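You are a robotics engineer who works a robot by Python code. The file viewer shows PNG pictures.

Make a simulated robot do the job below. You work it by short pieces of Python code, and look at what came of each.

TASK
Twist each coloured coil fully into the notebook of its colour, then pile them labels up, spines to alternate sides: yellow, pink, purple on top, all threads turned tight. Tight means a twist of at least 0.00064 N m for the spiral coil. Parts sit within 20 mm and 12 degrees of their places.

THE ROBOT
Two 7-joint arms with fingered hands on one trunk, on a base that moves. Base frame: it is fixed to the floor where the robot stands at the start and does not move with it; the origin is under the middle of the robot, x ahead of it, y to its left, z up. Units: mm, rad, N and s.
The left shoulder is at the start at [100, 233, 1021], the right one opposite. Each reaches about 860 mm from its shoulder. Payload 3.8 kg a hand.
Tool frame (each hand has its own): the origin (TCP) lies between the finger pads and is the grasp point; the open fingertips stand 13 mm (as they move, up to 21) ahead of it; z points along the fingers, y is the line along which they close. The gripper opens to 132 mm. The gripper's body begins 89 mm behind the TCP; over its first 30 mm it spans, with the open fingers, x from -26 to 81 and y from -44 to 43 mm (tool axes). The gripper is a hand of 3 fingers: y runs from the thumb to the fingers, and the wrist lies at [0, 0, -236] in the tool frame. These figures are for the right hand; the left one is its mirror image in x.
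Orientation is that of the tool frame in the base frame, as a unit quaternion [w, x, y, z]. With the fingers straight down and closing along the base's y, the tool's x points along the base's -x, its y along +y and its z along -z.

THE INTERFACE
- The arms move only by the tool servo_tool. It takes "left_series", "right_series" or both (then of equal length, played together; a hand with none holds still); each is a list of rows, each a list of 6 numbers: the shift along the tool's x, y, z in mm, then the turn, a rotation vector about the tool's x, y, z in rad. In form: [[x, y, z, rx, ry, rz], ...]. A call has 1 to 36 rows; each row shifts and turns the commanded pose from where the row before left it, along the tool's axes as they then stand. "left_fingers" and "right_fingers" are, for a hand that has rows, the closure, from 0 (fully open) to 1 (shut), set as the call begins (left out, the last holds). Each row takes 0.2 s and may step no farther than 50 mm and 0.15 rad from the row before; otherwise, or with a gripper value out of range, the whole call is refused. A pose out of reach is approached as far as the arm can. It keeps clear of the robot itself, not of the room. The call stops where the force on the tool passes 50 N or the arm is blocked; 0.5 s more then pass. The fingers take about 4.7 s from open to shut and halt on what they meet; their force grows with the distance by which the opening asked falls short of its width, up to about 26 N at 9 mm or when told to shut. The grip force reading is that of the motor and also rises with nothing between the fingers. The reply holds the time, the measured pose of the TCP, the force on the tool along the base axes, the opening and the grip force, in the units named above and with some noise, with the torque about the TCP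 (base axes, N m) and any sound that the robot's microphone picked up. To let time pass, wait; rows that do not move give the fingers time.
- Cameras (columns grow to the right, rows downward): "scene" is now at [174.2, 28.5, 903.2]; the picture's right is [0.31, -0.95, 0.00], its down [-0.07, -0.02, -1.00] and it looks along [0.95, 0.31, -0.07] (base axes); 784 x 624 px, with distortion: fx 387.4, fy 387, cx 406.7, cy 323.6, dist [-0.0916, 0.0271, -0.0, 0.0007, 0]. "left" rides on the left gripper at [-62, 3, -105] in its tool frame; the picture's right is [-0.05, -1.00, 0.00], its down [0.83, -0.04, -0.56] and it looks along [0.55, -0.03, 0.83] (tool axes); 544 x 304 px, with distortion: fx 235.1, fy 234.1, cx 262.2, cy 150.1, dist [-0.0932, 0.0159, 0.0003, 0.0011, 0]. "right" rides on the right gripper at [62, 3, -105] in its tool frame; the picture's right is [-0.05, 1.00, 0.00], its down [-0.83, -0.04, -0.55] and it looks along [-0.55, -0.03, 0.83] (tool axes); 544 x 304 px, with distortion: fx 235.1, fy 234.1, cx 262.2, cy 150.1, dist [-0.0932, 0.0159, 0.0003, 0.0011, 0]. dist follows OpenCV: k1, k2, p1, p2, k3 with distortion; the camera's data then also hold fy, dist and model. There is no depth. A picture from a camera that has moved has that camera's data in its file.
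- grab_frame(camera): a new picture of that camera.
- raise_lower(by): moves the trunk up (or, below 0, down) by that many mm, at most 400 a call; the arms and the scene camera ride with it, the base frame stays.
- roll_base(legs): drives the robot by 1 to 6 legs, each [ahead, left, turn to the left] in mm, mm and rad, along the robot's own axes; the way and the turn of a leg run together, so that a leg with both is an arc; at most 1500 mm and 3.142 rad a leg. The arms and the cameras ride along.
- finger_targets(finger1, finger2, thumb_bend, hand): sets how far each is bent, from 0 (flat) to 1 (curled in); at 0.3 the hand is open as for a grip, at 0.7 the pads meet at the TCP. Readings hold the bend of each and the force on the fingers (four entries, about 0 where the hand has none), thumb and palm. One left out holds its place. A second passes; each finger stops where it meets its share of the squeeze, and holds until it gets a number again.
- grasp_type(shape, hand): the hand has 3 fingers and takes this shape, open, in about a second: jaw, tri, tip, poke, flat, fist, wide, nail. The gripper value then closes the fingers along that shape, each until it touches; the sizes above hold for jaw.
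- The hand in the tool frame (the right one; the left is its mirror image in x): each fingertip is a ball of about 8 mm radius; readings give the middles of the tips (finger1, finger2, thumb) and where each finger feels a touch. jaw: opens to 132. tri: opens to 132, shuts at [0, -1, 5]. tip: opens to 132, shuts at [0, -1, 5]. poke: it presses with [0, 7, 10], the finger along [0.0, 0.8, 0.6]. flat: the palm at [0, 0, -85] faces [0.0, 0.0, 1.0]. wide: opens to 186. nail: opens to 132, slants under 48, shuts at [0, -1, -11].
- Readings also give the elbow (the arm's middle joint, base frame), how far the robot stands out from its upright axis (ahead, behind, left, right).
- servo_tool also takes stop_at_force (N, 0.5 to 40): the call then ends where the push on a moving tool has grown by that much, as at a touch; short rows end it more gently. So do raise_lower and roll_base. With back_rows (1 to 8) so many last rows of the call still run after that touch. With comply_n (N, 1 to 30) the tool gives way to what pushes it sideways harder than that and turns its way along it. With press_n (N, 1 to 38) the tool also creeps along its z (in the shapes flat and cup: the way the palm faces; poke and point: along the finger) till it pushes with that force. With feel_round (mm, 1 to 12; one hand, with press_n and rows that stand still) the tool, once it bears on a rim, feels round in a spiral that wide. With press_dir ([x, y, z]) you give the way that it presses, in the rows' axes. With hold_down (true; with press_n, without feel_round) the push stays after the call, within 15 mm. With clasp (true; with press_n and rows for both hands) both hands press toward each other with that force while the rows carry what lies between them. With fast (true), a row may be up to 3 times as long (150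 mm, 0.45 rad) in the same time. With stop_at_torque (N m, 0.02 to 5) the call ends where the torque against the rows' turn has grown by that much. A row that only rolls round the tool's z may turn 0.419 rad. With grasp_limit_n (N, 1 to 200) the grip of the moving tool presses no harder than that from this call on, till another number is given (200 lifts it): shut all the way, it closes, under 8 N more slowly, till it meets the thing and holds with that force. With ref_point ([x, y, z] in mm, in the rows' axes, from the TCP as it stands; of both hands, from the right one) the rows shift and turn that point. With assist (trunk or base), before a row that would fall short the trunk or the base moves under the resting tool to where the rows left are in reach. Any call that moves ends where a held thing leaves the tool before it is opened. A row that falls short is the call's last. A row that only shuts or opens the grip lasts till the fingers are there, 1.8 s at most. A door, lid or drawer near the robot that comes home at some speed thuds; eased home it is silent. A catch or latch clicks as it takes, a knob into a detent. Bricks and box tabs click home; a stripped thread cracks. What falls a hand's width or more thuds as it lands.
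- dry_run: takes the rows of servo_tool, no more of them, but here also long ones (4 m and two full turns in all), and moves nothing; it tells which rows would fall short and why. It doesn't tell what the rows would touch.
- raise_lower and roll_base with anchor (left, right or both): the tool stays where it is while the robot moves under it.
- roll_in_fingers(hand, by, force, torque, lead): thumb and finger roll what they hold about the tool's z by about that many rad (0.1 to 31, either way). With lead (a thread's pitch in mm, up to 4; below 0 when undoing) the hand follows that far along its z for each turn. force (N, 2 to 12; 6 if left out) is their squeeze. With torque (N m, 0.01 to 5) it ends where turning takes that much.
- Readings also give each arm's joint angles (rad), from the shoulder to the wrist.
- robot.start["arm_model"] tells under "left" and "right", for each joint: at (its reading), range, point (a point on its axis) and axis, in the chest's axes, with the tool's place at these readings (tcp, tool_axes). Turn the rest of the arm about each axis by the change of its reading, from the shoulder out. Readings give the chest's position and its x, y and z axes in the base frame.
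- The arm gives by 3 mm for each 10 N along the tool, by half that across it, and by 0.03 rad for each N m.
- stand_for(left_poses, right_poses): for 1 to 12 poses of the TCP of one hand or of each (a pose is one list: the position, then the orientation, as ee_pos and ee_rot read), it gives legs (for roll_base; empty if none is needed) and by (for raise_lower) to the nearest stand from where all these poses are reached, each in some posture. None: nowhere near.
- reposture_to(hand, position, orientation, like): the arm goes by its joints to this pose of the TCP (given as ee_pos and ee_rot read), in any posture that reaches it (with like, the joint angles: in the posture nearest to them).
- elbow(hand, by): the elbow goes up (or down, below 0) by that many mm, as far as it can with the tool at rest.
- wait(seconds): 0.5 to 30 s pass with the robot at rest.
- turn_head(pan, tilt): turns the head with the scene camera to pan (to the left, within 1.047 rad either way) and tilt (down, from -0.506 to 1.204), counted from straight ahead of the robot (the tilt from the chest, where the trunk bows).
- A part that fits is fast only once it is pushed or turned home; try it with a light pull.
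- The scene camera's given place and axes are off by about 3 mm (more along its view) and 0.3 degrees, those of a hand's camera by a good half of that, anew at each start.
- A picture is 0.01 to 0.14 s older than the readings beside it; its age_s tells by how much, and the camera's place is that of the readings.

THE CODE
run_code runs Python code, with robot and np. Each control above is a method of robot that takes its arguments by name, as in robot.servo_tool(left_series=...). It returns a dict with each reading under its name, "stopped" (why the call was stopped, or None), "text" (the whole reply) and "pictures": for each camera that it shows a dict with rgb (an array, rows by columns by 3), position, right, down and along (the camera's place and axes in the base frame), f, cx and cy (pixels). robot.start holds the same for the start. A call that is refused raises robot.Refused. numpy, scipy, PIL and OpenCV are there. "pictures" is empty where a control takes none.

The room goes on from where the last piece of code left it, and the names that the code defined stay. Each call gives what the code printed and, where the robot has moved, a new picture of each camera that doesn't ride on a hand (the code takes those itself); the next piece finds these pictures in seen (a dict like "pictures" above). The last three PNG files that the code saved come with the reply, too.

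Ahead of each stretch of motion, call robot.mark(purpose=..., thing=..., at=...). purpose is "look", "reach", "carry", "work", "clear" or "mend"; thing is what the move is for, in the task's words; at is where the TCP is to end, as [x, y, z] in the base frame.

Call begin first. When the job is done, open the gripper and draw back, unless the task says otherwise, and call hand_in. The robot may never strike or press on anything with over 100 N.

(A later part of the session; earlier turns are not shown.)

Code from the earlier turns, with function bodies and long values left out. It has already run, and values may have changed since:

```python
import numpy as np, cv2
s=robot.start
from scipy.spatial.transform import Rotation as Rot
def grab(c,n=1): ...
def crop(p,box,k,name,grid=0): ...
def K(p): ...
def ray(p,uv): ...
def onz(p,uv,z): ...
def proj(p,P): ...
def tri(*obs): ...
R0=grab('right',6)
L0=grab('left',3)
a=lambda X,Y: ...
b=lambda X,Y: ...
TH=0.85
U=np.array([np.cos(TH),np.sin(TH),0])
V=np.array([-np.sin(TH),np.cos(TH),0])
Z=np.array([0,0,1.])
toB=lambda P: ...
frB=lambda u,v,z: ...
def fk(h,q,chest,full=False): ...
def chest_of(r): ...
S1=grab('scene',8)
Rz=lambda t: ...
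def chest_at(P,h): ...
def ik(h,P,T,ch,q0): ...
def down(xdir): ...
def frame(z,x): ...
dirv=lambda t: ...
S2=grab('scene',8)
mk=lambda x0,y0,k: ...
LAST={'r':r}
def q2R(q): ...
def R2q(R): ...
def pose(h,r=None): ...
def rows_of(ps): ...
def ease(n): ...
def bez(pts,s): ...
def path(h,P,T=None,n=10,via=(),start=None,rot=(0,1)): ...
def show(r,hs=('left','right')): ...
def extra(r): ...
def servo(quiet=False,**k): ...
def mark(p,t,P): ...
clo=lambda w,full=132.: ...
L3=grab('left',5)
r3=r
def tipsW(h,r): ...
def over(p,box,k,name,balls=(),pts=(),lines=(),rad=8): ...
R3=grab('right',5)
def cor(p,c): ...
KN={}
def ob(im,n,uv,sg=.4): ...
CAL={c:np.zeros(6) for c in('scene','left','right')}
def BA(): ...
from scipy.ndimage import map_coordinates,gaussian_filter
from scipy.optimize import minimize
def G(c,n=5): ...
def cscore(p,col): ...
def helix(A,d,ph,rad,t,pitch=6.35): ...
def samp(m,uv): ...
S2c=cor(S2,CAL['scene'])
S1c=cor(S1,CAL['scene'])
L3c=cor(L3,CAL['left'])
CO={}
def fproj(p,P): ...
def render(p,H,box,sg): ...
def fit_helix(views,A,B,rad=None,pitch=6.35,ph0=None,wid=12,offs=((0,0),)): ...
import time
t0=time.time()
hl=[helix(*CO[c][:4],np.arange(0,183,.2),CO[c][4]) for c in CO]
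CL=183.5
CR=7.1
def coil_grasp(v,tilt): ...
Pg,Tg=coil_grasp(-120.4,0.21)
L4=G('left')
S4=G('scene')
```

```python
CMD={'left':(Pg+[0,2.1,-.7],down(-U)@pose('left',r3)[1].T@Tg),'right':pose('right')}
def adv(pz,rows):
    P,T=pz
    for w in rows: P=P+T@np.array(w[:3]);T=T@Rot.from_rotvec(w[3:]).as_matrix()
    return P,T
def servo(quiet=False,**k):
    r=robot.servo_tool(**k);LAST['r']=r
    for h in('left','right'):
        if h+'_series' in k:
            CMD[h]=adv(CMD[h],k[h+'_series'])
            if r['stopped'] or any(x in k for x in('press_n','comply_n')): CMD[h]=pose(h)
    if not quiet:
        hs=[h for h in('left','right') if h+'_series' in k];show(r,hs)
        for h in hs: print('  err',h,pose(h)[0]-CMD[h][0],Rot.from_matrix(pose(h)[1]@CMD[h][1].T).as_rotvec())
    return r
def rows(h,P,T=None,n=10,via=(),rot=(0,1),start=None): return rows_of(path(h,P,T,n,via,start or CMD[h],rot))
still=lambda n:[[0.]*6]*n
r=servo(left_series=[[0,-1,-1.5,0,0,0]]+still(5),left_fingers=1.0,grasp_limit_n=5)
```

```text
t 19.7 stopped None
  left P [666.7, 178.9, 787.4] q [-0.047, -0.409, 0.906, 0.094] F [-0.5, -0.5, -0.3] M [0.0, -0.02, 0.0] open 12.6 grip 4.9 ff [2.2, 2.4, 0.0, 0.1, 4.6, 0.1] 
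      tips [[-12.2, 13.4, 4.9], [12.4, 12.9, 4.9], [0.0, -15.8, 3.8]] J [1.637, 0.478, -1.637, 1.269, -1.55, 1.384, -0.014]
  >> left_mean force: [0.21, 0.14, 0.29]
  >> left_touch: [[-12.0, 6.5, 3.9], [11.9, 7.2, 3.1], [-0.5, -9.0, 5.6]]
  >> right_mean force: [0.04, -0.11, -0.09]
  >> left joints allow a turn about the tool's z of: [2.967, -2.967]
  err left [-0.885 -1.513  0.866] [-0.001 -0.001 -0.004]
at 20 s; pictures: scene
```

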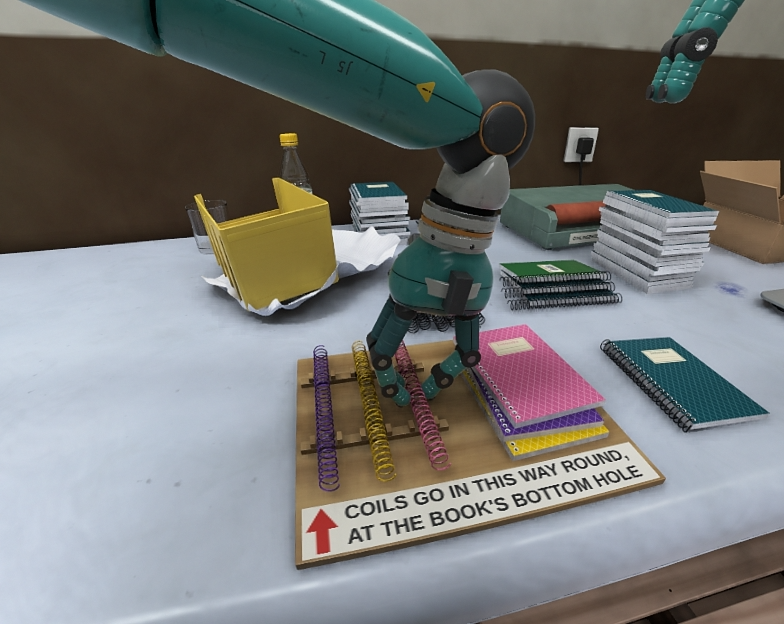

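```python
for i in range(4):
    p=grab('left');p2=grab('scene');print(p['position'],np.round(p['along'],4).tolist(),p2['position'])
print(robot.grab_frame(camera='left')['text'])
print(fk('left',r['left_joint angles'],chest_of(r))[0],r['chest position'],r['left_ee_pos'],CMD['left'][0])
for nm,rr,p in(('s',s,L0),('3',r3,L3),('now',r,p)):
    P,T=fk('left',rr['left_joint angles'],chest_of(rr));P2,T2=pose('left',rr);print(nm,T.T@(p['position']-P),T2.T@(p['position']-P2),P-P2)
for nm,rr,p in(('s',s,R0),('3',r3,R3),('now',r,grab('right'))):
    P,T=fk('right',rr['right_joint angles'],chest_of(rr));P2,T2=pose('right',rr);print(nm,T.T@(p['position']-P),T2.T@(p['position']-P2),P-P2,p['position'],P2)
print(robot.dry_run(left_series=still(1))['text'])
print(robot.dry_run(left_series=still(1)).keys())
```

```text
[723.3 216.3 891.3] [-0.4796, -0.3256, -0.8148] [ 422.5   17.9 1036.9]
[723.3 216.3 891.3] [-0.4796, -0.3256, -0.8148] [ 422.5   17.9 1036.9]
[723.3 216.3 891.3] [-0.4796, -0.3256, -0.8148] [ 422.5   17.9 1036.9]
[723.3 216.3 891.3] [-0.4796, -0.3256, -0.8148] [ 422.5   17.9 1036.9]
taken
[666.015 181.13  786.364] [251.4, -77.4, 1165.1] [666.7, 178.9, 787.4] [667.585 180.413 786.534]
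s [ -61.158    2.366 -104.264] [ -59.9    2.9 -104.5] [-1.328  0.48   0.272]
3 [ -62.15     1.63  -105.451] [ -64.36     3.805 -104.887] [-0.378  2.909 -0.389]
now [ -63.271    2.773 -107.322] [ -64.609    4.444 -105.846] [-0.685  2.23  -1.036]
s [  62.114    3.238 -104.869] [  62.191    3.191 -104.731] [-0.196  0.044 -0.218] [ 435.6 -163.9 1155.8] [ 498.  -167.3 1051.2]
3 [  60.981    2.722 -106.102] [  60.581    4.626 -104.637] [-0.533  1.658 -1.583] [ 717.3  -48.2 1156. ] [ 774.6  -27.3 1051.5]
now [  60.992    2.722 -106.154] [  60.631    4.758 -104.637] [-0.633  1.758 -1.634] [ 717.3  -48.2 1156. ] [ 774.7  -27.4 1051.5]
every row is in reach
left fingertips at the last pose, as now bent (base frame): [[665.0, 198.0, 785.0], [650.0, 180.0, 785.0], [679.0, 171.0, 780.0]]
dict_keys(['stopped', 'text', 'every row is in reach', 'left fingertips at the last pose, as now bent (base frame)', 'pictures'])
at 20 s; pictures: scene
```

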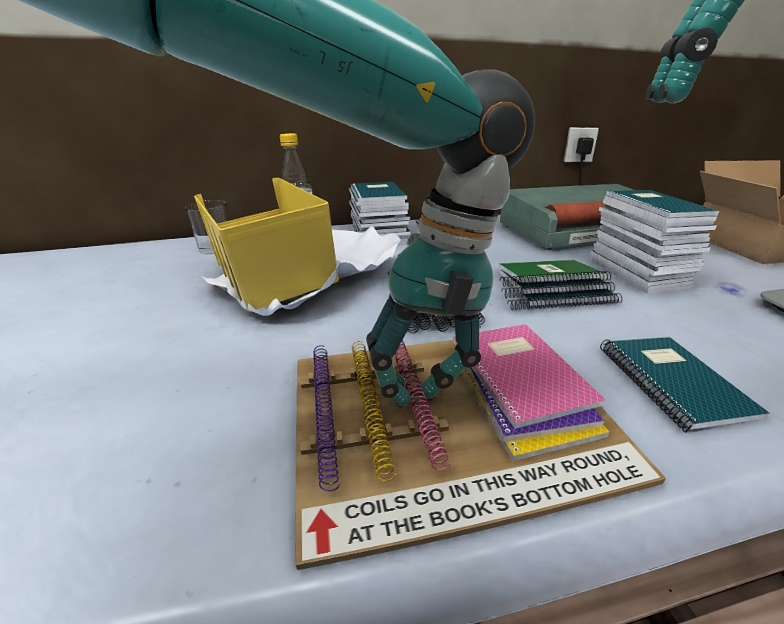

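```python
def ortho(M): u_,_,vt=np.linalg.svd(M);return u_@vt
ML=ortho(np.array([[-.0536,-.9986,0],[.8303,-.0445,-.5555],[.5547,-.0298,.8315]]).T)
MR=ortho(np.array([[-.0536,.9986,0],[-.8303,-.0445,-.5555],[-.5547,-.0298,.8315]]).T)
CM={'left':(np.array([-62,3,-105.]),ML),'right':(np.array([62,3,-105.]),MR)}
def cpose(h,p=None):
    p=p or grab(h);p=p.get('raw',p)
    T=ortho(np.stack([p['right'],p['down'],p['along']],1))@CM[h][1].T
    return p['position']-T@CM[h][0],T
P,T=cpose('left',L3);tl=np.array([[-12,23,4.6],[12,23,4.6],[0,-24.6,3.5]])@T.T+P
P,T=cpose('right',R3);tr=np.array([[12,74,4.8],[-12,74,4.8],[0,-75,3.7]])@T.T+P
for i in range(3): KN['t3L%d'%i]=tl[i];KN['t3R%d'%i]=tr[i]
W=BA()
for n in ['FL','FR','pFL','pFR','pBL','pBR','uFL','uFR','yFL','yFR','yBL']: print(n,toB(W[n]))
print(cpose('left'),CMD['left'],cpose('right')[0],cpose('left',L3)[0],cpose('left',L4)[0])
L4=dict(cor(L4['raw'],CAL['left']),raw=L4['raw']);S2c=cor(S2,CAL['scene']);S1c=cor(S1,CAL['scene']);L3c=cor(L3,CAL['left'])
res,sc=fit_helix([(S2c,[(3,175)]),(L3c,[(5,145)]),(L4,[(5,145)]),(S1c,[(3,175)])],frB(45,-120.5,783),frB(230,-120.5,783));print(toB(res[0]),toB(res[0]+185*res[1]),res[2:],sc)
ch=chest_of(r);qR=np.array(r['right_joint angles'])
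D=dirv(1.62);SP=np.cross(Z,D);TAIL=np.array([598,70,895.])
for dd in(-30,10,150):
    print(ik('right',TAIL+dd*D,frame(D,Z),ch,qR))
```

```text
rms 0.4655758662035151 max 2.0444011507625723
{'scene': [5.0742, -2.4147, -0.7584, -0.0001, -0.0006, 0.0007], 'left': [-0.7396, 0.1478, -1.7363, -0.0041, 0.0004, -0.0022], 'right': [0.5905, 1.2117, 2.2718, -0.0036, 0.0008, 0.001]}
FL [ -0.113  -3.908 767.758]
FR [  -0.293 -302.081  767.846]
pFL [  70.959 -195.697  789.319]
pFR [  77.855 -293.591  789.23 ]
pBL [ 216.044 -185.799  789.341]
pBR [ 222.766 -283.177  789.311]
uFL [  65.226 -183.316  781.819]
uFR [  60.368 -280.889  781.784]
yFL [  48.353 -185.05   775.099]
yFR [  52.021 -282.846  775.072]
yBL [ 193.596 -179.905  775.13 ]
(array([667.498, 181.712, 788.5  ]), array([[-0.661, -0.733, -0.162],
       [-0.75 ,  0.648,  0.132],
       [ 0.008,  0.209, -0.978]])) (array([667.585, 180.413, 786.534]), array([[-0.658, -0.735, -0.163],
       [-0.753,  0.644,  0.132],
       [ 0.008,  0.21 , -0.978]])) [ 775.027  -25.34  1051.009] [662.939 183.651 826.336] [666.33  181.46  785.913]
[  45.    -119.148  782.212] [ 229.999 -119.593  782.42 ] (5.147659030935843, 7.093150674572538, 6.35) [0.826 0.865 0.864 0.798]
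(array([ 0.28 ,  0.873, -0.669,  2.072, -0.676,  0.318,  2.915]), np.float64(0.0036437346957996597))
(array([ 0.396,  0.811, -0.77 ,  2.035, -0.739,  0.229,  2.978]), np.float64(0.003479875038980632))
(array([ 0.745,  0.534, -1.019,  1.774, -0.724,  0.02 ,  3.002]), np.float64(0.003773668931678841))
at 20 s; pictures: none, as the robot has not moved
```

```python
def jpath(h,q1,P1,T1,n,ch=None):
    r=LAST['r'];ch=chest_of(r);q0=np.array(r[h+'_joint angles']);P0_,T0=CMD[h]
    a0,A0=fk(h,q0,ch);a1,A1=fk(h,q1,ch);w0=Rot.from_matrix(T0@A0.T).as_rotvec();w1=Rot.from_matrix(T1@A1.T).as_rotvec();out=[]
    for s_ in ease(n):
        P,T=fk(h,q0+(q1-q0)*s_,ch)
        out.append((P+(1-s_)*(P0_-a0)+s_*(P1-a1),ortho(Rot.from_rotvec((1-s_)*w0+s_*w1).as_matrix()@T)))
    return out
rollz=lambda T,a_:T@Rz(a_)
qT=np.array([0.28,0.873,-0.669,2.072,-0.676,0.318,-2.8])
TR=rollz(frame(D,Z),-2.8-2.915);PR=TAIL-30*D
ps=jpath('right',qT,PR,TR,26)
for P,T in ps[::2]: print(P,P-236*T[:,2],P+T@[75,0,-110])
rr=rows_of(ps);print(np.max([np.linalg.norm(w[3:]) for w in rr]),np.max([np.linalg.norm(w[:3]) for w in rr]))
TL=Rz(1.62-TH)@Tg;PL=TAIL+93*D-TL@np.array([0,-1.2,4.3])
P0_=CMD['left'][0]
lr=rows('left',PL,TL,26,via=[P0_+[0,0,60],P0_+[0,0,110]],rot=(.2,1))
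print(robot.dry_run(left_series=lr,right_series=rr)['text'])
```

```text
[ 774.5  -27.5 1051.6] [ 774.138  -28.06  1287.599] [ 705.942  -58.55  1161.421]
[ 767.508  -22.402 1040.565] [ 774.867  -28.264 1276.377] [ 706.395  -63.319 1151.542]
[ 746.232   -8.723 1011.738] [ 775.759  -29.801 1244.933] [ 710.138  -74.564 1121.681]
[712.088   9.598 976.163] [ 773.988  -34.571 1199.576] [ 718.523  -82.128 1072.443]
[671.628  28.224 945.959] [ 767.569  -43.583 1149.269] [ 724.726  -74.192 1012.416]
[633.735  44.341 926.946] [ 756.695  -56.158 1101.521] [721.957 -50.008 959.196]
[602.725  57.498 917.689] [ 741.97   -71.73  1057.713] [711.922 -18.363 924.484]
[581.087  67.228 915.132] [ 723.915  -89.882 1018.149] [700.67    8.779 912.193]
[569.962  72.701 915.717] [ 703.018 -110.223  983.028] [692.56   20.848 918.128]
[569.054  72.823 915.888] [ 679.728 -132.382  952.471] [686.631  12.814 933.198]
[576.524  66.567 912.66 ] [ 654.913 -155.573  926.972] [677.804 -12.277 948.029]
[587.553  55.37  905.578] [ 632.394 -176.31   908.716] [663.928 -41.213 956.208]
[596.294  44.521 898.149] [ 616.702 -190.595  898.308] [650.602 -61.139 958.247]
[599.476  40.036 895.   ] [ 611.083 -195.678  895.   ] [645.195 -67.846 958.216]
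0.2648015542553731 27.576243681830324
every row is in reach
left fingertips at the last pose, as now bent (base frame): [[579.0, 174.0, 898.0], [580.0, 150.0, 898.0], [608.0, 164.0, 893.0]]
right fingertips at the last pose, as now bent (base frame): [[668.0, 49.0, 864.0], [655.0, 48.0, 844.0], [537.0, 41.0, 935.0]]
at 20 s; pictures: scene
```

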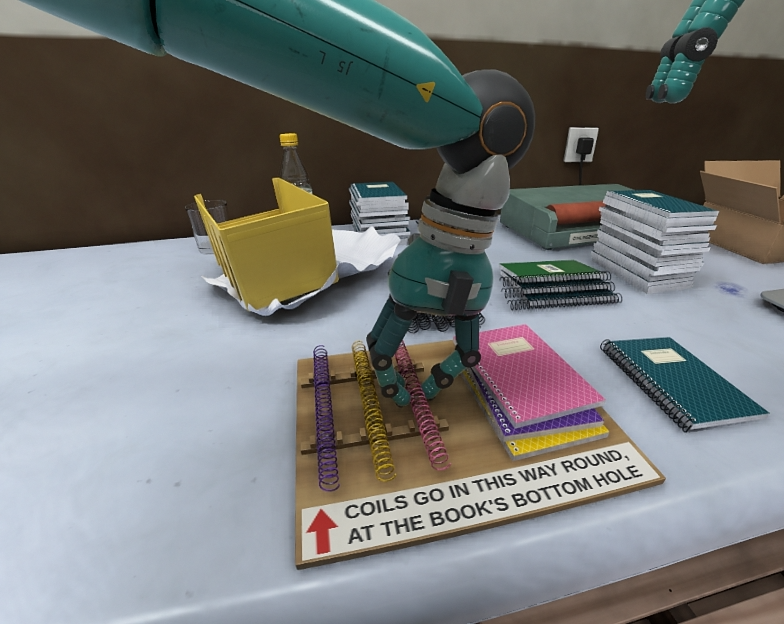

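```python
ps=[(bez([ps[0][0],[650,-15,940],PR],s_),T) for s_,(P,T) in zip(ease(26),ps)]
rr=rows_of(ps)
t_=robot.dry_run(left_series=lr,right_series=rr)['text'];print(t_)
assert t_.startswith('every')
mark('carry','pink coil',PL)
r=servo(left_series=lr,right_series=rr,right_fingers=clo(26),fast=True)
r5=r;L5=G('left');S5=G('scene');R5=G('right')
print(cpose('left',L5)[0],cpose('right',R5)[0])
crop(L5,(0,0,544,304),3,'a.png',50);crop(R5,(0,0,544,304),3,'b.png',50)
```

```text
every row is in reach
left fingertips at the last pose, as now bent (base frame): [[579.0, 174.0, 898.0], [580.0, 150.0, 898.0], [608.0, 164.0, 893.0]]
right fingertips at the last pose, as now bent (base frame): [[668.0, 49.0, 864.0], [655.0, 48.0, 844.0], [536.0, 41.0, 935.0]]
t 25.4 stopped None
  left P [593.0, 163.7, 899.9] q [0.076, 0.719, -0.687, -0.071] F [-0.5, 0.0, 0.1] M [-0.04, 0.01, -0.01] open 12.5 grip 4.5 ff [2.8, 2.8, 0.0, 0.1, 5.5, 0.1] 
      tips [[-13.1, 13.9, 4.9], [11.9, 14.3, 4.1], [0.4, -15.6, 4.1]] J [1.777, 0.775, -1.553, 1.726, -1.33, 1.429, 0.897]
  right P [598.3, 40.1, 893.4] q [0.627, -0.613, -0.355, -0.324] F [-1.1, -0.4, -0.5] M [0.01, -0.01, -0.02] open 25.9 grip 0.0 ff [0.0, 0.1, 0.1, 0.0, 0.0, 0.1] 
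      tips [[11.8, 20.9, 4.8], [-12.1, 21.6, 5.5], [0.1, -22.6, 4.1]] J [0.08, 0.487, -0.3, 2.059, -1.363, 0.716, -2.304]
  >> left_touch: [[-12.5, 7.7, 5.2], [12.3, 7.5, 4.6], [0.4, -9.5, 4.5]]
  >> left joints allow a turn about the tool's z of: [3.84, -2.618]
  >> right joints allow a turn about the tool's z of: [6.283, -0.698]
  err left [-0.149  0.826  0.444] [-0.002 -0.002 -0.003]
  err right [-1.176  0.064 -1.6  ] [-0.004  0.001 -0.001]
[593.927 163.677 900.766] [601.026  40.732 892.832]
at 25 s; pictures: scene, a.png, b.png
```

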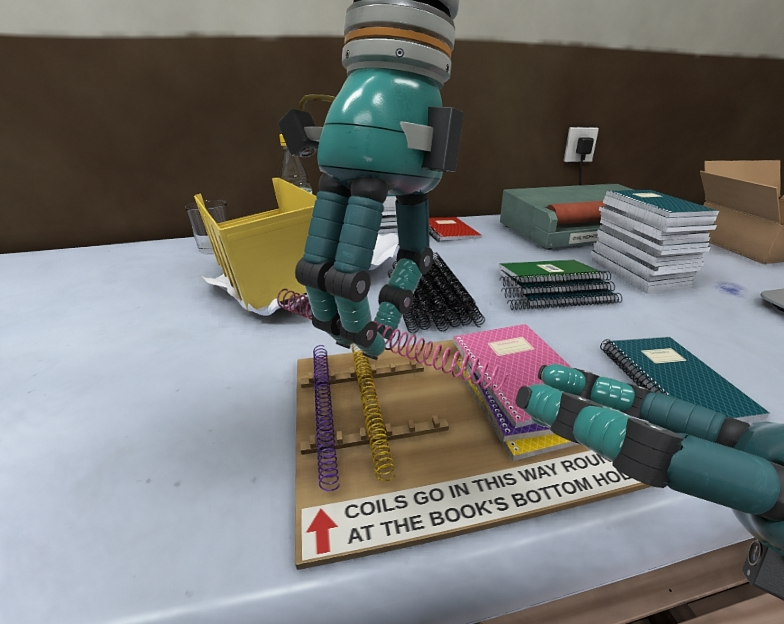

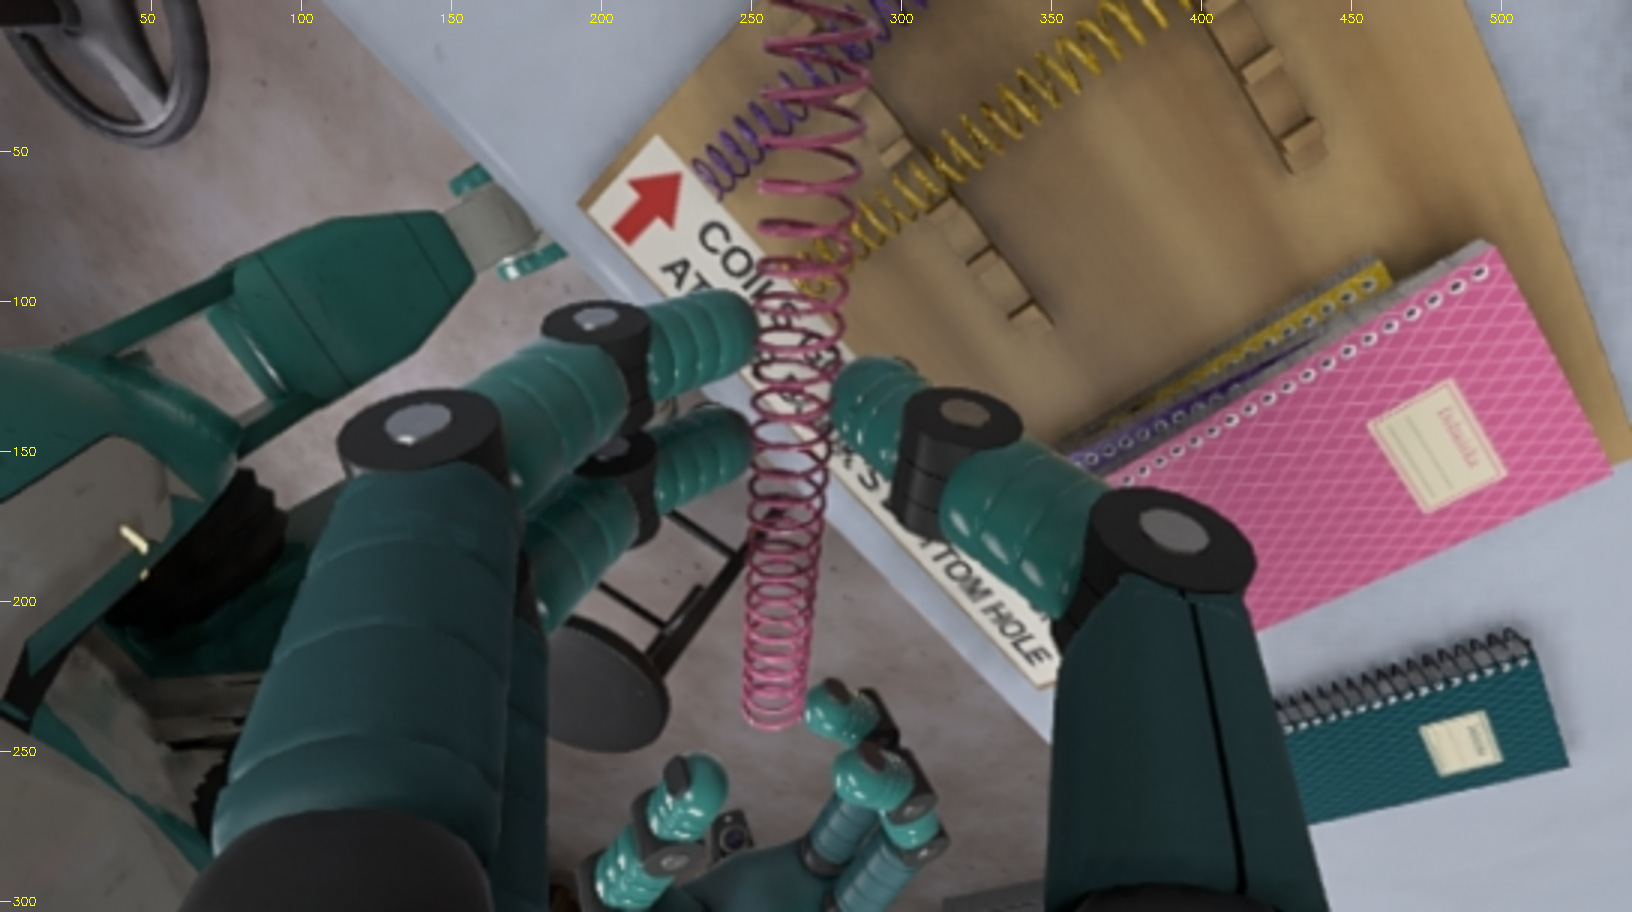

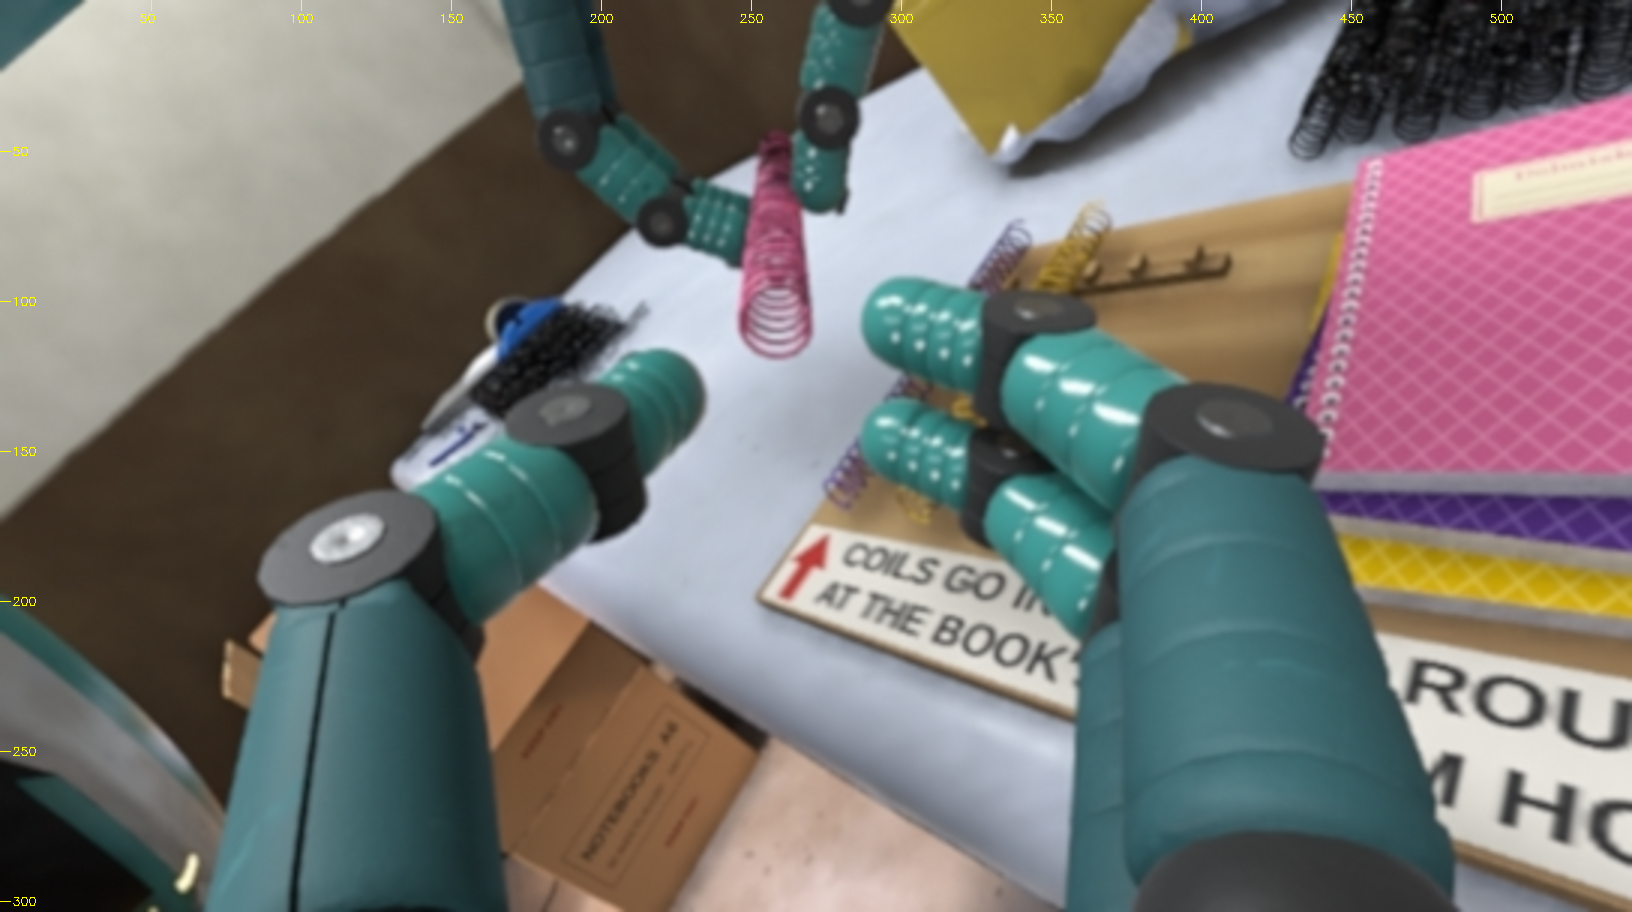

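```python
res,sc=fit_helix([(S5,[(0,62),(160,183)]),(L5,[(0,145)]),(R5,[(0,60)])],TAIL,TAIL+CL*D,rad=CR,offs=[(i,j) for i in(-1.5,0,1.5) for j in(-1.5,0,1.5)]);print(res,sc,D)
hl=[helix(*res[:4],np.arange(0,CL,.2))]
def tipsC(h,p,r=None):
    P,T=cpose(h,p);return np.array((r or LAST['r'])[h+'_fingertips'])@T.T+P
bl=np.vstack([tipsC('left',L5),tipsC('right',R5)])
over(S5,(270,270,600,430),5,'a.png',lines=hl,balls=bl);over(L5,(190,80,330,290),6,'b.png',lines=hl,balls=bl);over(R5,(190,30,340,170),7,'c.png',lines=hl,balls=bl)
for P,T in (cpose('right',R5),pose('right'),CMD['right']): print(T.T@(res[0]-P),T.T@res[1])
```

```text
(array([597.788,  69.99 , 894.566]), array([-0.046,  0.999,  0.022]), 0.8337562058712907, 7.1, 6.35) [0.638 0.723 0.802] [-0.049  0.999  0.   ]
[ 0.548 -2.568 29.37 ] [ 0.022 -0.013  1.   ]
[ 1.572  0.089 29.875] [ 0.022 -0.012  1.   ]
[-0.48   0.055 30.   ] [ 0.02  -0.009  1.   ]
at 25 s; pictures: a.png, b.png, c.png
```

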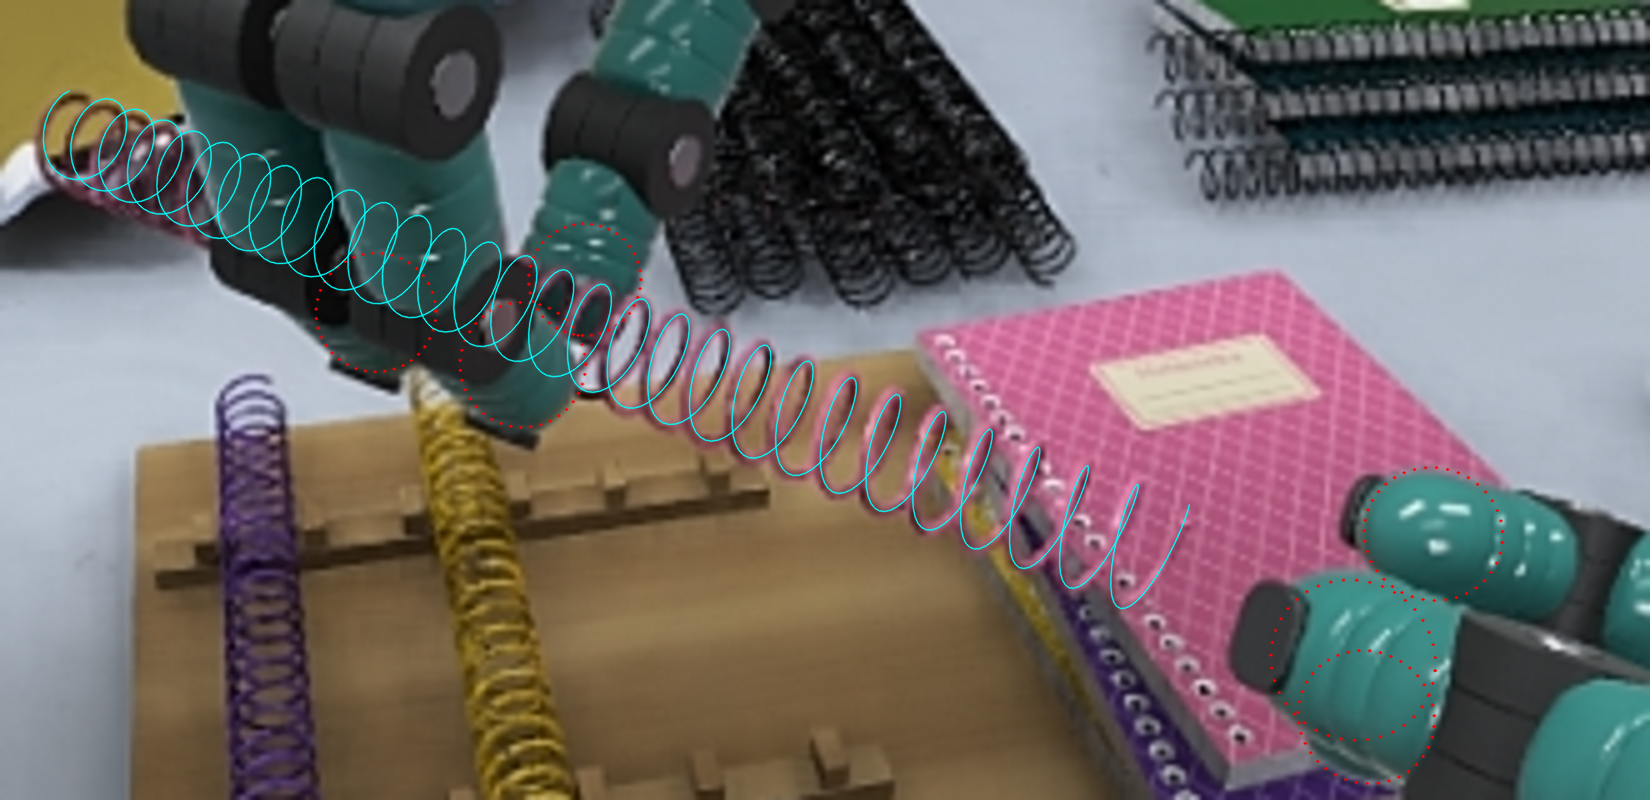

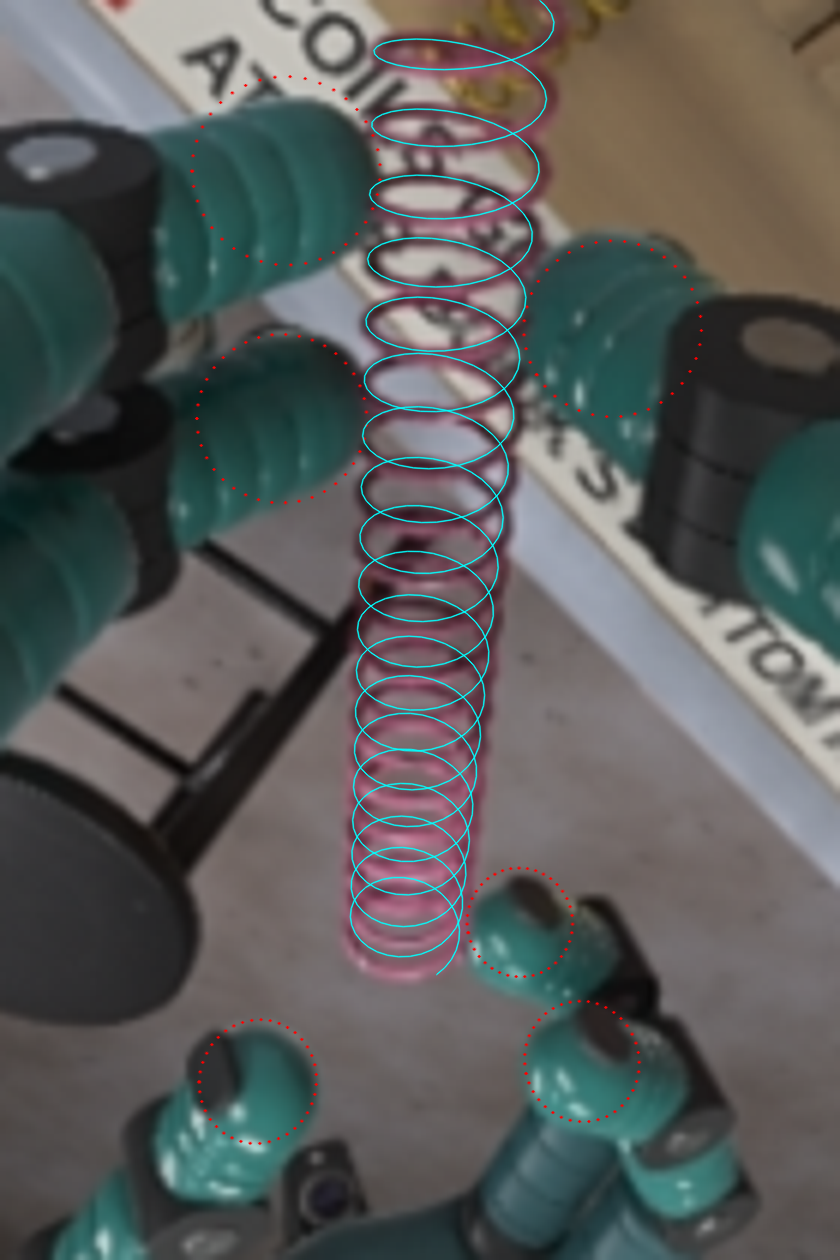

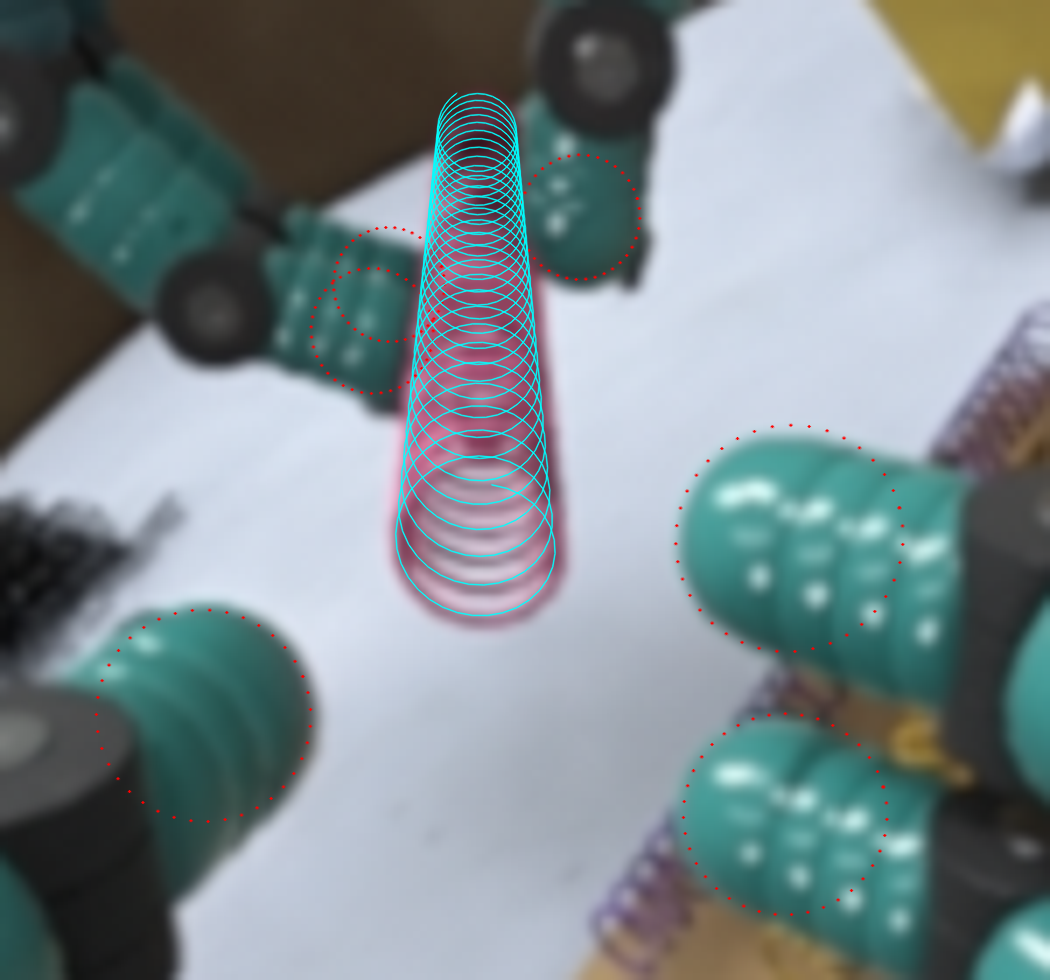

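```python
def go(h,P,T=None,n=8,via=(),rot=(0,1)):
    # rows from the camera-derived pose to a true target pose
    return rows_of(path(h,P,T,n,via,cpose(h),rot))
P,T=cpose('right');T1=frame(res[1],T[:,0]);P1=res[0]-T1@np.array([0,2.2,-7])
mark('reach','pink coil',P1)
r=servo(right_series=go('right',P1,T1,7,via=[P1-15*res[1]]))
P,T=cpose('right');print(T.T@(res[0]-P),T.T@res[1])
R6=G('right');crop(R6,(190,30,340,180),6,'a.png',20)
```

```text
t 27.2 stopped None
  right P [593.0, 77.2, 895.2] q [0.634, -0.606, -0.35, -0.329] F [-0.7, 0.6, 0.6] M [-0.01, -0.03, -0.02] open 25.9 grip 0.2 ff [0.1, 0.1, 0.1, 0.0, 0.1, 0.0] 
      tips [[11.8, 20.9, 4.8], [-12.1, 21.6, 5.5], [0.1, -22.6, 4.1]] J [0.14, 0.424, -0.37, 2.023, -1.428, 0.667, -2.285]
  >> left_touch: [[-11.9, 7.5, 4.7], [11.9, 8.2, 5.2], [-0.1, -10.1, 4.4]]
  >> right joints allow a turn about the tool's z of: [6.283, -0.698]
  err right [-0.972  1.052 -3.005] [-0.005 -0.    -0.004]
[ 1.44   1.575 -6.724] [0.001 0.001 1.   ]
at 27 s; pictures: scene, a.png
```

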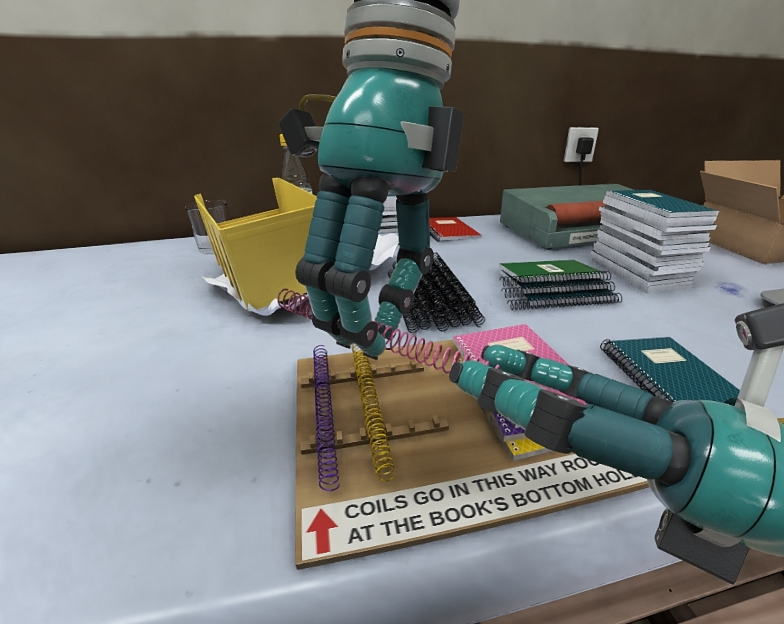

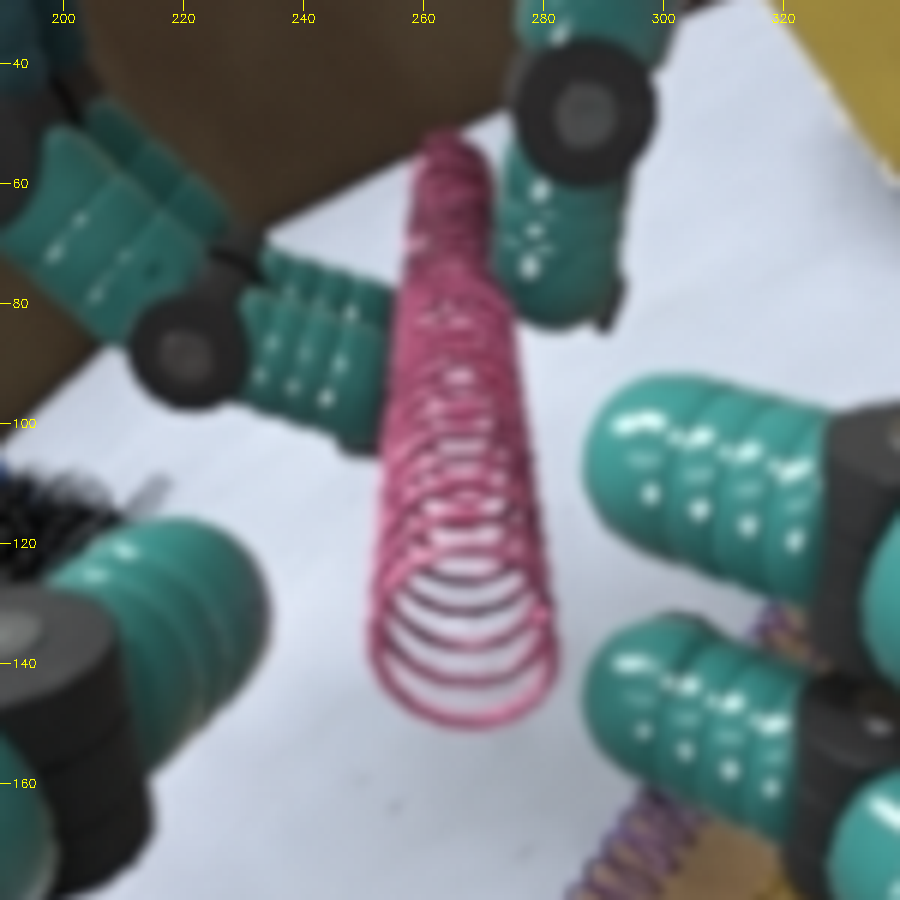

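```python
r=servo(right_series=[[1.3,-.4,0,0,0,0]]+still(7),right_fingers=1.0,grasp_limit_n=4)
show(r,['left']);print(r['right_bend'])
P,T=cpose('right');print(T.T@(res[0]-P),T.T@res[1])
R6=G('right');L6=G('left');S6=G('scene');crop(R6,(190,30,340,180),6,'a.png',20);crop(L6,(190,150,340,300),6,'b.png',20)
res6,sc=fit_helix([(S6,[(25,62),(160,183)]),(L6,[(40,145)]),(R6,[(0,60)])],res[0],res[0]+CL*res[1],rad=CR,ph0=res[2]);print(res6,sc)
print(T.T@(res6[0]-P),T.T@res6[1])
```

```text
t 28.9 stopped None
  right P [594.9, 77.6, 897.6] q [0.634, -0.606, -0.35, -0.329] F [0.3, -0.4, -0.4] M [-0.02, 0.03, 0.03] open 6.7 grip 4.0 ff [2.7, 2.3, 0.0, 0.0, 4.6, 0.0] 
      tips [[11.6, 13.6, 4.8], [-12.3, 12.4, 6.2], [0.3, -11.6, 3.7]] J [0.141, 0.428, -0.37, 2.028, -1.433, 0.665, -2.276]
  >> left_mean force: [-0.09, -0.09, 0.02]
  >> left_touch: [[-12.1, 8.0, 3.2], [11.6, 7.8, 4.5], [-1.3, -8.8, 4.8]]
  >> right_mean force: [0.03, 0.05, -0.07]
  >> right_touch: [[7.3, 9.8, 4.7], [-5.8, 9.1, 6.2], [-0.8, -5.1, 4.0]]
  >> right joints allow a turn about the tool's z of: [6.283, -0.698]
  err right [ 0.564  1.468 -1.915] [-0.005 -0.    -0.004]
t 28.9 stopped None
  left P [593.2, 163.7, 899.9] q [0.076, 0.719, -0.687, -0.071] F [0.7, -0.5, 0.8] M [0.01, -0.01, -0.01] open 12.5 grip 4.9 ff [2.8, 2.8, 0.1, 0.1, 5.6, 0.0] 
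      tips [[-11.8, 14.4, 5.8], [11.4, 13.6, 5.0], [0.4, -15.6, 4.1]] J [1.777, 0.775, -1.553, 1.726, -1.33, 1.429, 0.895]
  >> left_mean force: [-0.09, -0.09, 0.02]
  >> left_touch: [[-12.1, 8.0, 3.2], [11.6, 7.8, 4.5], [-1.3, -8.8, 4.8]]
  >> right_mean force: [0.03, 0.05, -0.07]
  >> right_touch: [[7.3, 9.8, 4.7], [-5.8, 9.1, 6.2], [-0.8, -5.1, 4.0]]
  >> right joints allow a turn about the tool's z of: [6.283, -0.698]
[0.67, 0.67, 0.68]
[-0.321  4.8   -7.472] [ 0.002 -0.     1.   ]
(array([596.633,  69.92 , 895.329]), array([-0.038,  0.999,  0.014]), 0.9579426473386763, 7.1, 6.35) [0.602 0.68  0.538]
[-0.296  3.414 -7.473] [-0.    0.01  1.  ]
at 29 s; pictures: scene, a.png, b.png
```

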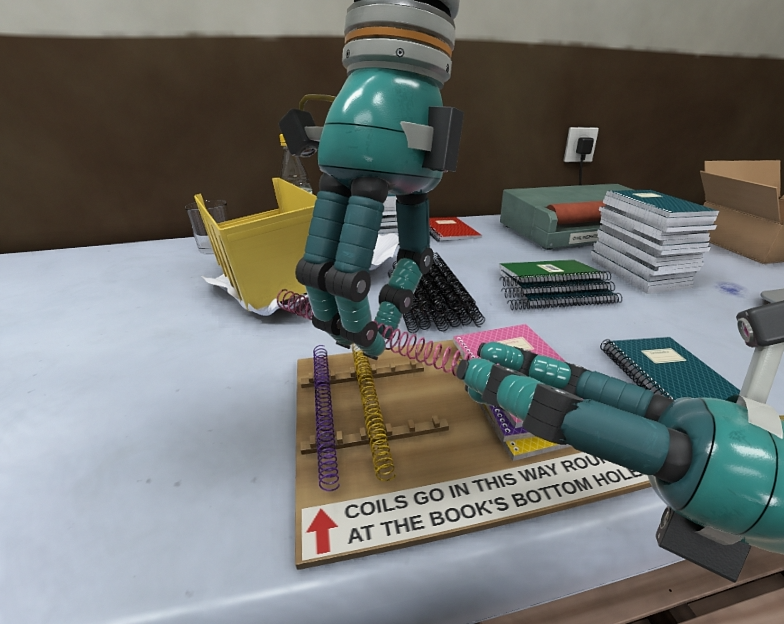

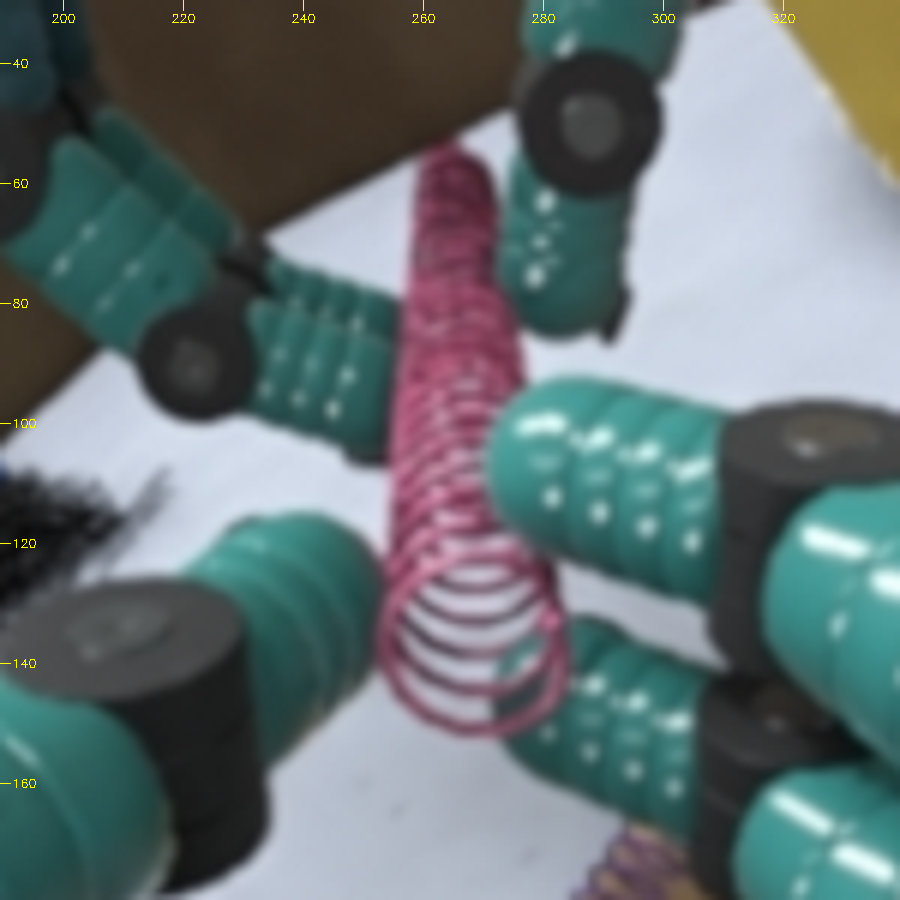

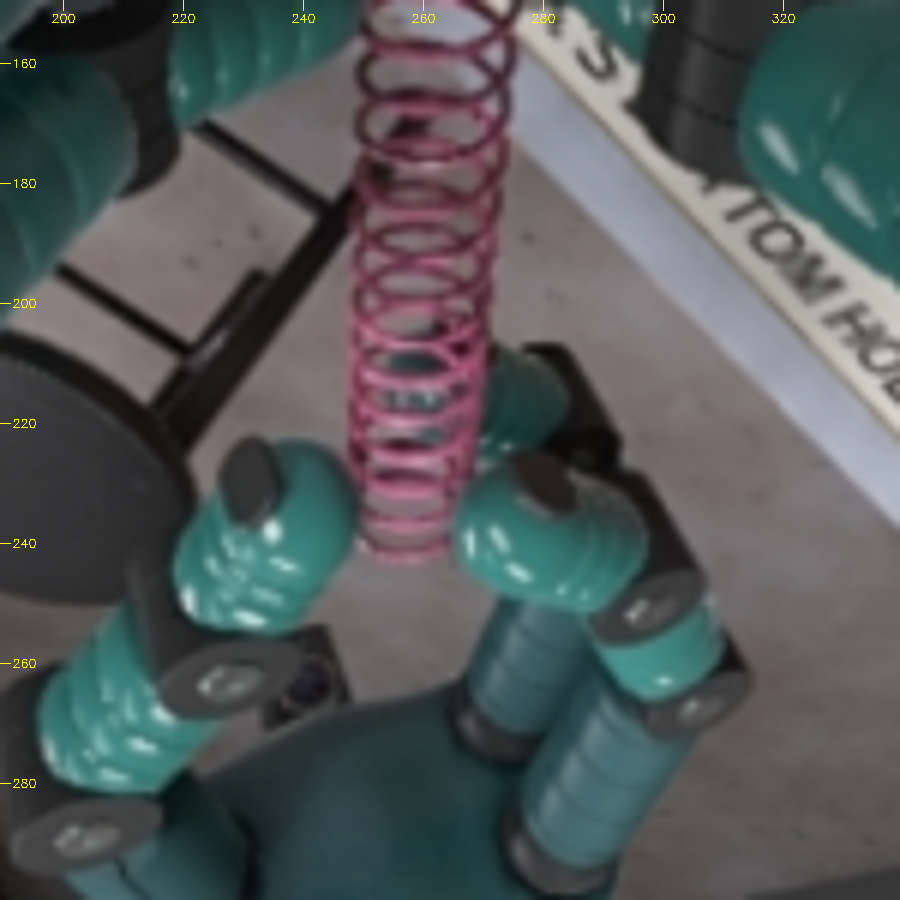

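```python
BIAS={'left':[np.array([.06,0,1.])]*4,'right':[np.array([.2,1.,-1.9])]*4}
_servo=servo
def note_bias(h): BIAS[h].append((pose(h)[0]+cpose(h)[0])/2-CMD[h][0])
def est(h):
    return CMD[h][0]+np.mean(BIAS[h][-6:],0),ortho(pose(h)[1]+cpose(h)[1])
def go(h,P,T=None,n=8,via=(),rot=(0,1)): return rows_of(path(h,P,T,n,via,est(h),rot))
def servo(quiet=False,**k):
    r=_servo(quiet,**k)
    for h in('left','right'):
        if h+'_series' in k:
            if r['stopped'] or any(x in k for x in('press_n','comply_n')): BIAS[h]=[];note_bias(h)
            elif np.abs(k[h+'_series']).max()>0: note_bias(h)
    return r
def G(c,n=5):
    raw=grab(c,n);raw['given']=raw['position']
    if c!='scene': P,T=est(c);raw['position']=P+T@CM[c][0]
    p=cor(raw,CAL[c]);p['raw']=raw;p['est']={h:est(h) for h in('left','right')};p['r']=LAST['r'];return p
R6=G('right');L6=G('left');S6=G('scene')
mark('clear','pink coil',CMD['left'][0])
r=robot.grasp_type(shape='wide',hand='left');LAST['r']=r;show(r)
E=dirv(TH+.070);Pb=frB(146.9,-239.6,789.3);Tb=down(np.cross(Z,E))
P0_=CMD['left'][0];Ph=Pb+[0,0,28]
lr=go('left',Ph,Tb,25,via=[P0_+[0,0,85],P0_+[60,-20,70],Ph+[0,0,110]],rot=(.03,.97))
print(max(np.linalg.norm(w[3:]) for w in lr))
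pz=est('left')
for i in range(0,25,2):
    P,T=adv(pz,lr[:i]);print(P,P+T@[0,90,0],P+T@[0,-90,0])
print(robot.dry_run(left_series=lr)['text'])
```

```text
t 29.8 stopped None
  left P [593.2, 163.7, 900.0] q [0.076, 0.719, -0.687, -0.071] F [-0.1, 0.3, 0.3] M [-0.03, 0.01, 0.0] open 150.1 grip 0.0 ff [0.1, 0.0, 0.1, 0.0, 0.0, 0.0] 
      tips [[-12.1, 95.7, -7.5], [11.7, 95.7, -7.6], [0.7, -94.9, -9.2]] J [1.777, 0.775, -1.553, 1.724, -1.33, 1.429, 0.895]
  right P [594.9, 77.6, 897.5] q [0.634, -0.606, -0.351, -0.329] F [0.3, 0.0, -0.9] M [0.0, 0.0, 0.01] open 6.7 grip 4.5 ff [3.1, 2.1, 0.0, 0.1, 4.2, 0.0] 
      tips [[11.6, 13.6, 4.8], [-12.3, 12.4, 6.2], [0.3, -11.6, 3.7]] J [0.141, 0.428, -0.37, 2.028, -1.433, 0.665, -2.276]
  >> right_touch: [[6.6, 7.9, 5.4], [-6.1, 8.5, 5.9], [-1.7, -4.2, 3.7]]
0.12358720099153002
[593.209 162.874 900.456] [505.249 158.805 919.07 ] [681.169 166.943 881.841]
[593.364 162.82  907.294] [505.405 158.752 925.909] [681.324 166.889 888.68 ]
[595.516 162.098 923.894] [507.608 169.02  941.902] [683.424 155.177 905.886]
[603.105 159.558 941.557] [518.449 185.17  958.213] [687.761 133.947 924.902]
[617.716 154.667 952.933] [541.545 200.295 967.631] [693.887 109.039 938.234]
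[637.83  147.928 955.884] [574.897 211.061 968.28 ] [700.762  84.795 943.488]
[661.824 139.881 951.15 ] [616.013 216.713 961.057] [707.636  63.049 941.242]
[687.827 131.153 939.35 ] [661.98  217.044 946.734] [713.675  45.261 931.966]
[713.588 122.499 920.811] [709.333 212.26  925.789] [717.843  32.737 915.832]
[736.476 114.804 895.562] [754.13 203.01 898.4 ] [718.823  26.598 892.725]
[752.768 109.323 865.272] [790.231 191.147 866.447] [715.305  27.499 864.098]
[760.006 106.886 836.972] [811.616 180.618 837.151] [708.396  33.155 836.792]
[761.34  106.437 819.639] [815.864 178.041 819.639] [706.816  34.833 819.639]
every row is in reach
left fingertips at the last pose, as now bent (base frame): [[831.0, 178.0, 827.0], [812.0, 194.0, 827.0], [702.0, 28.0, 830.0]]
at 30 s; pictures: scene
```

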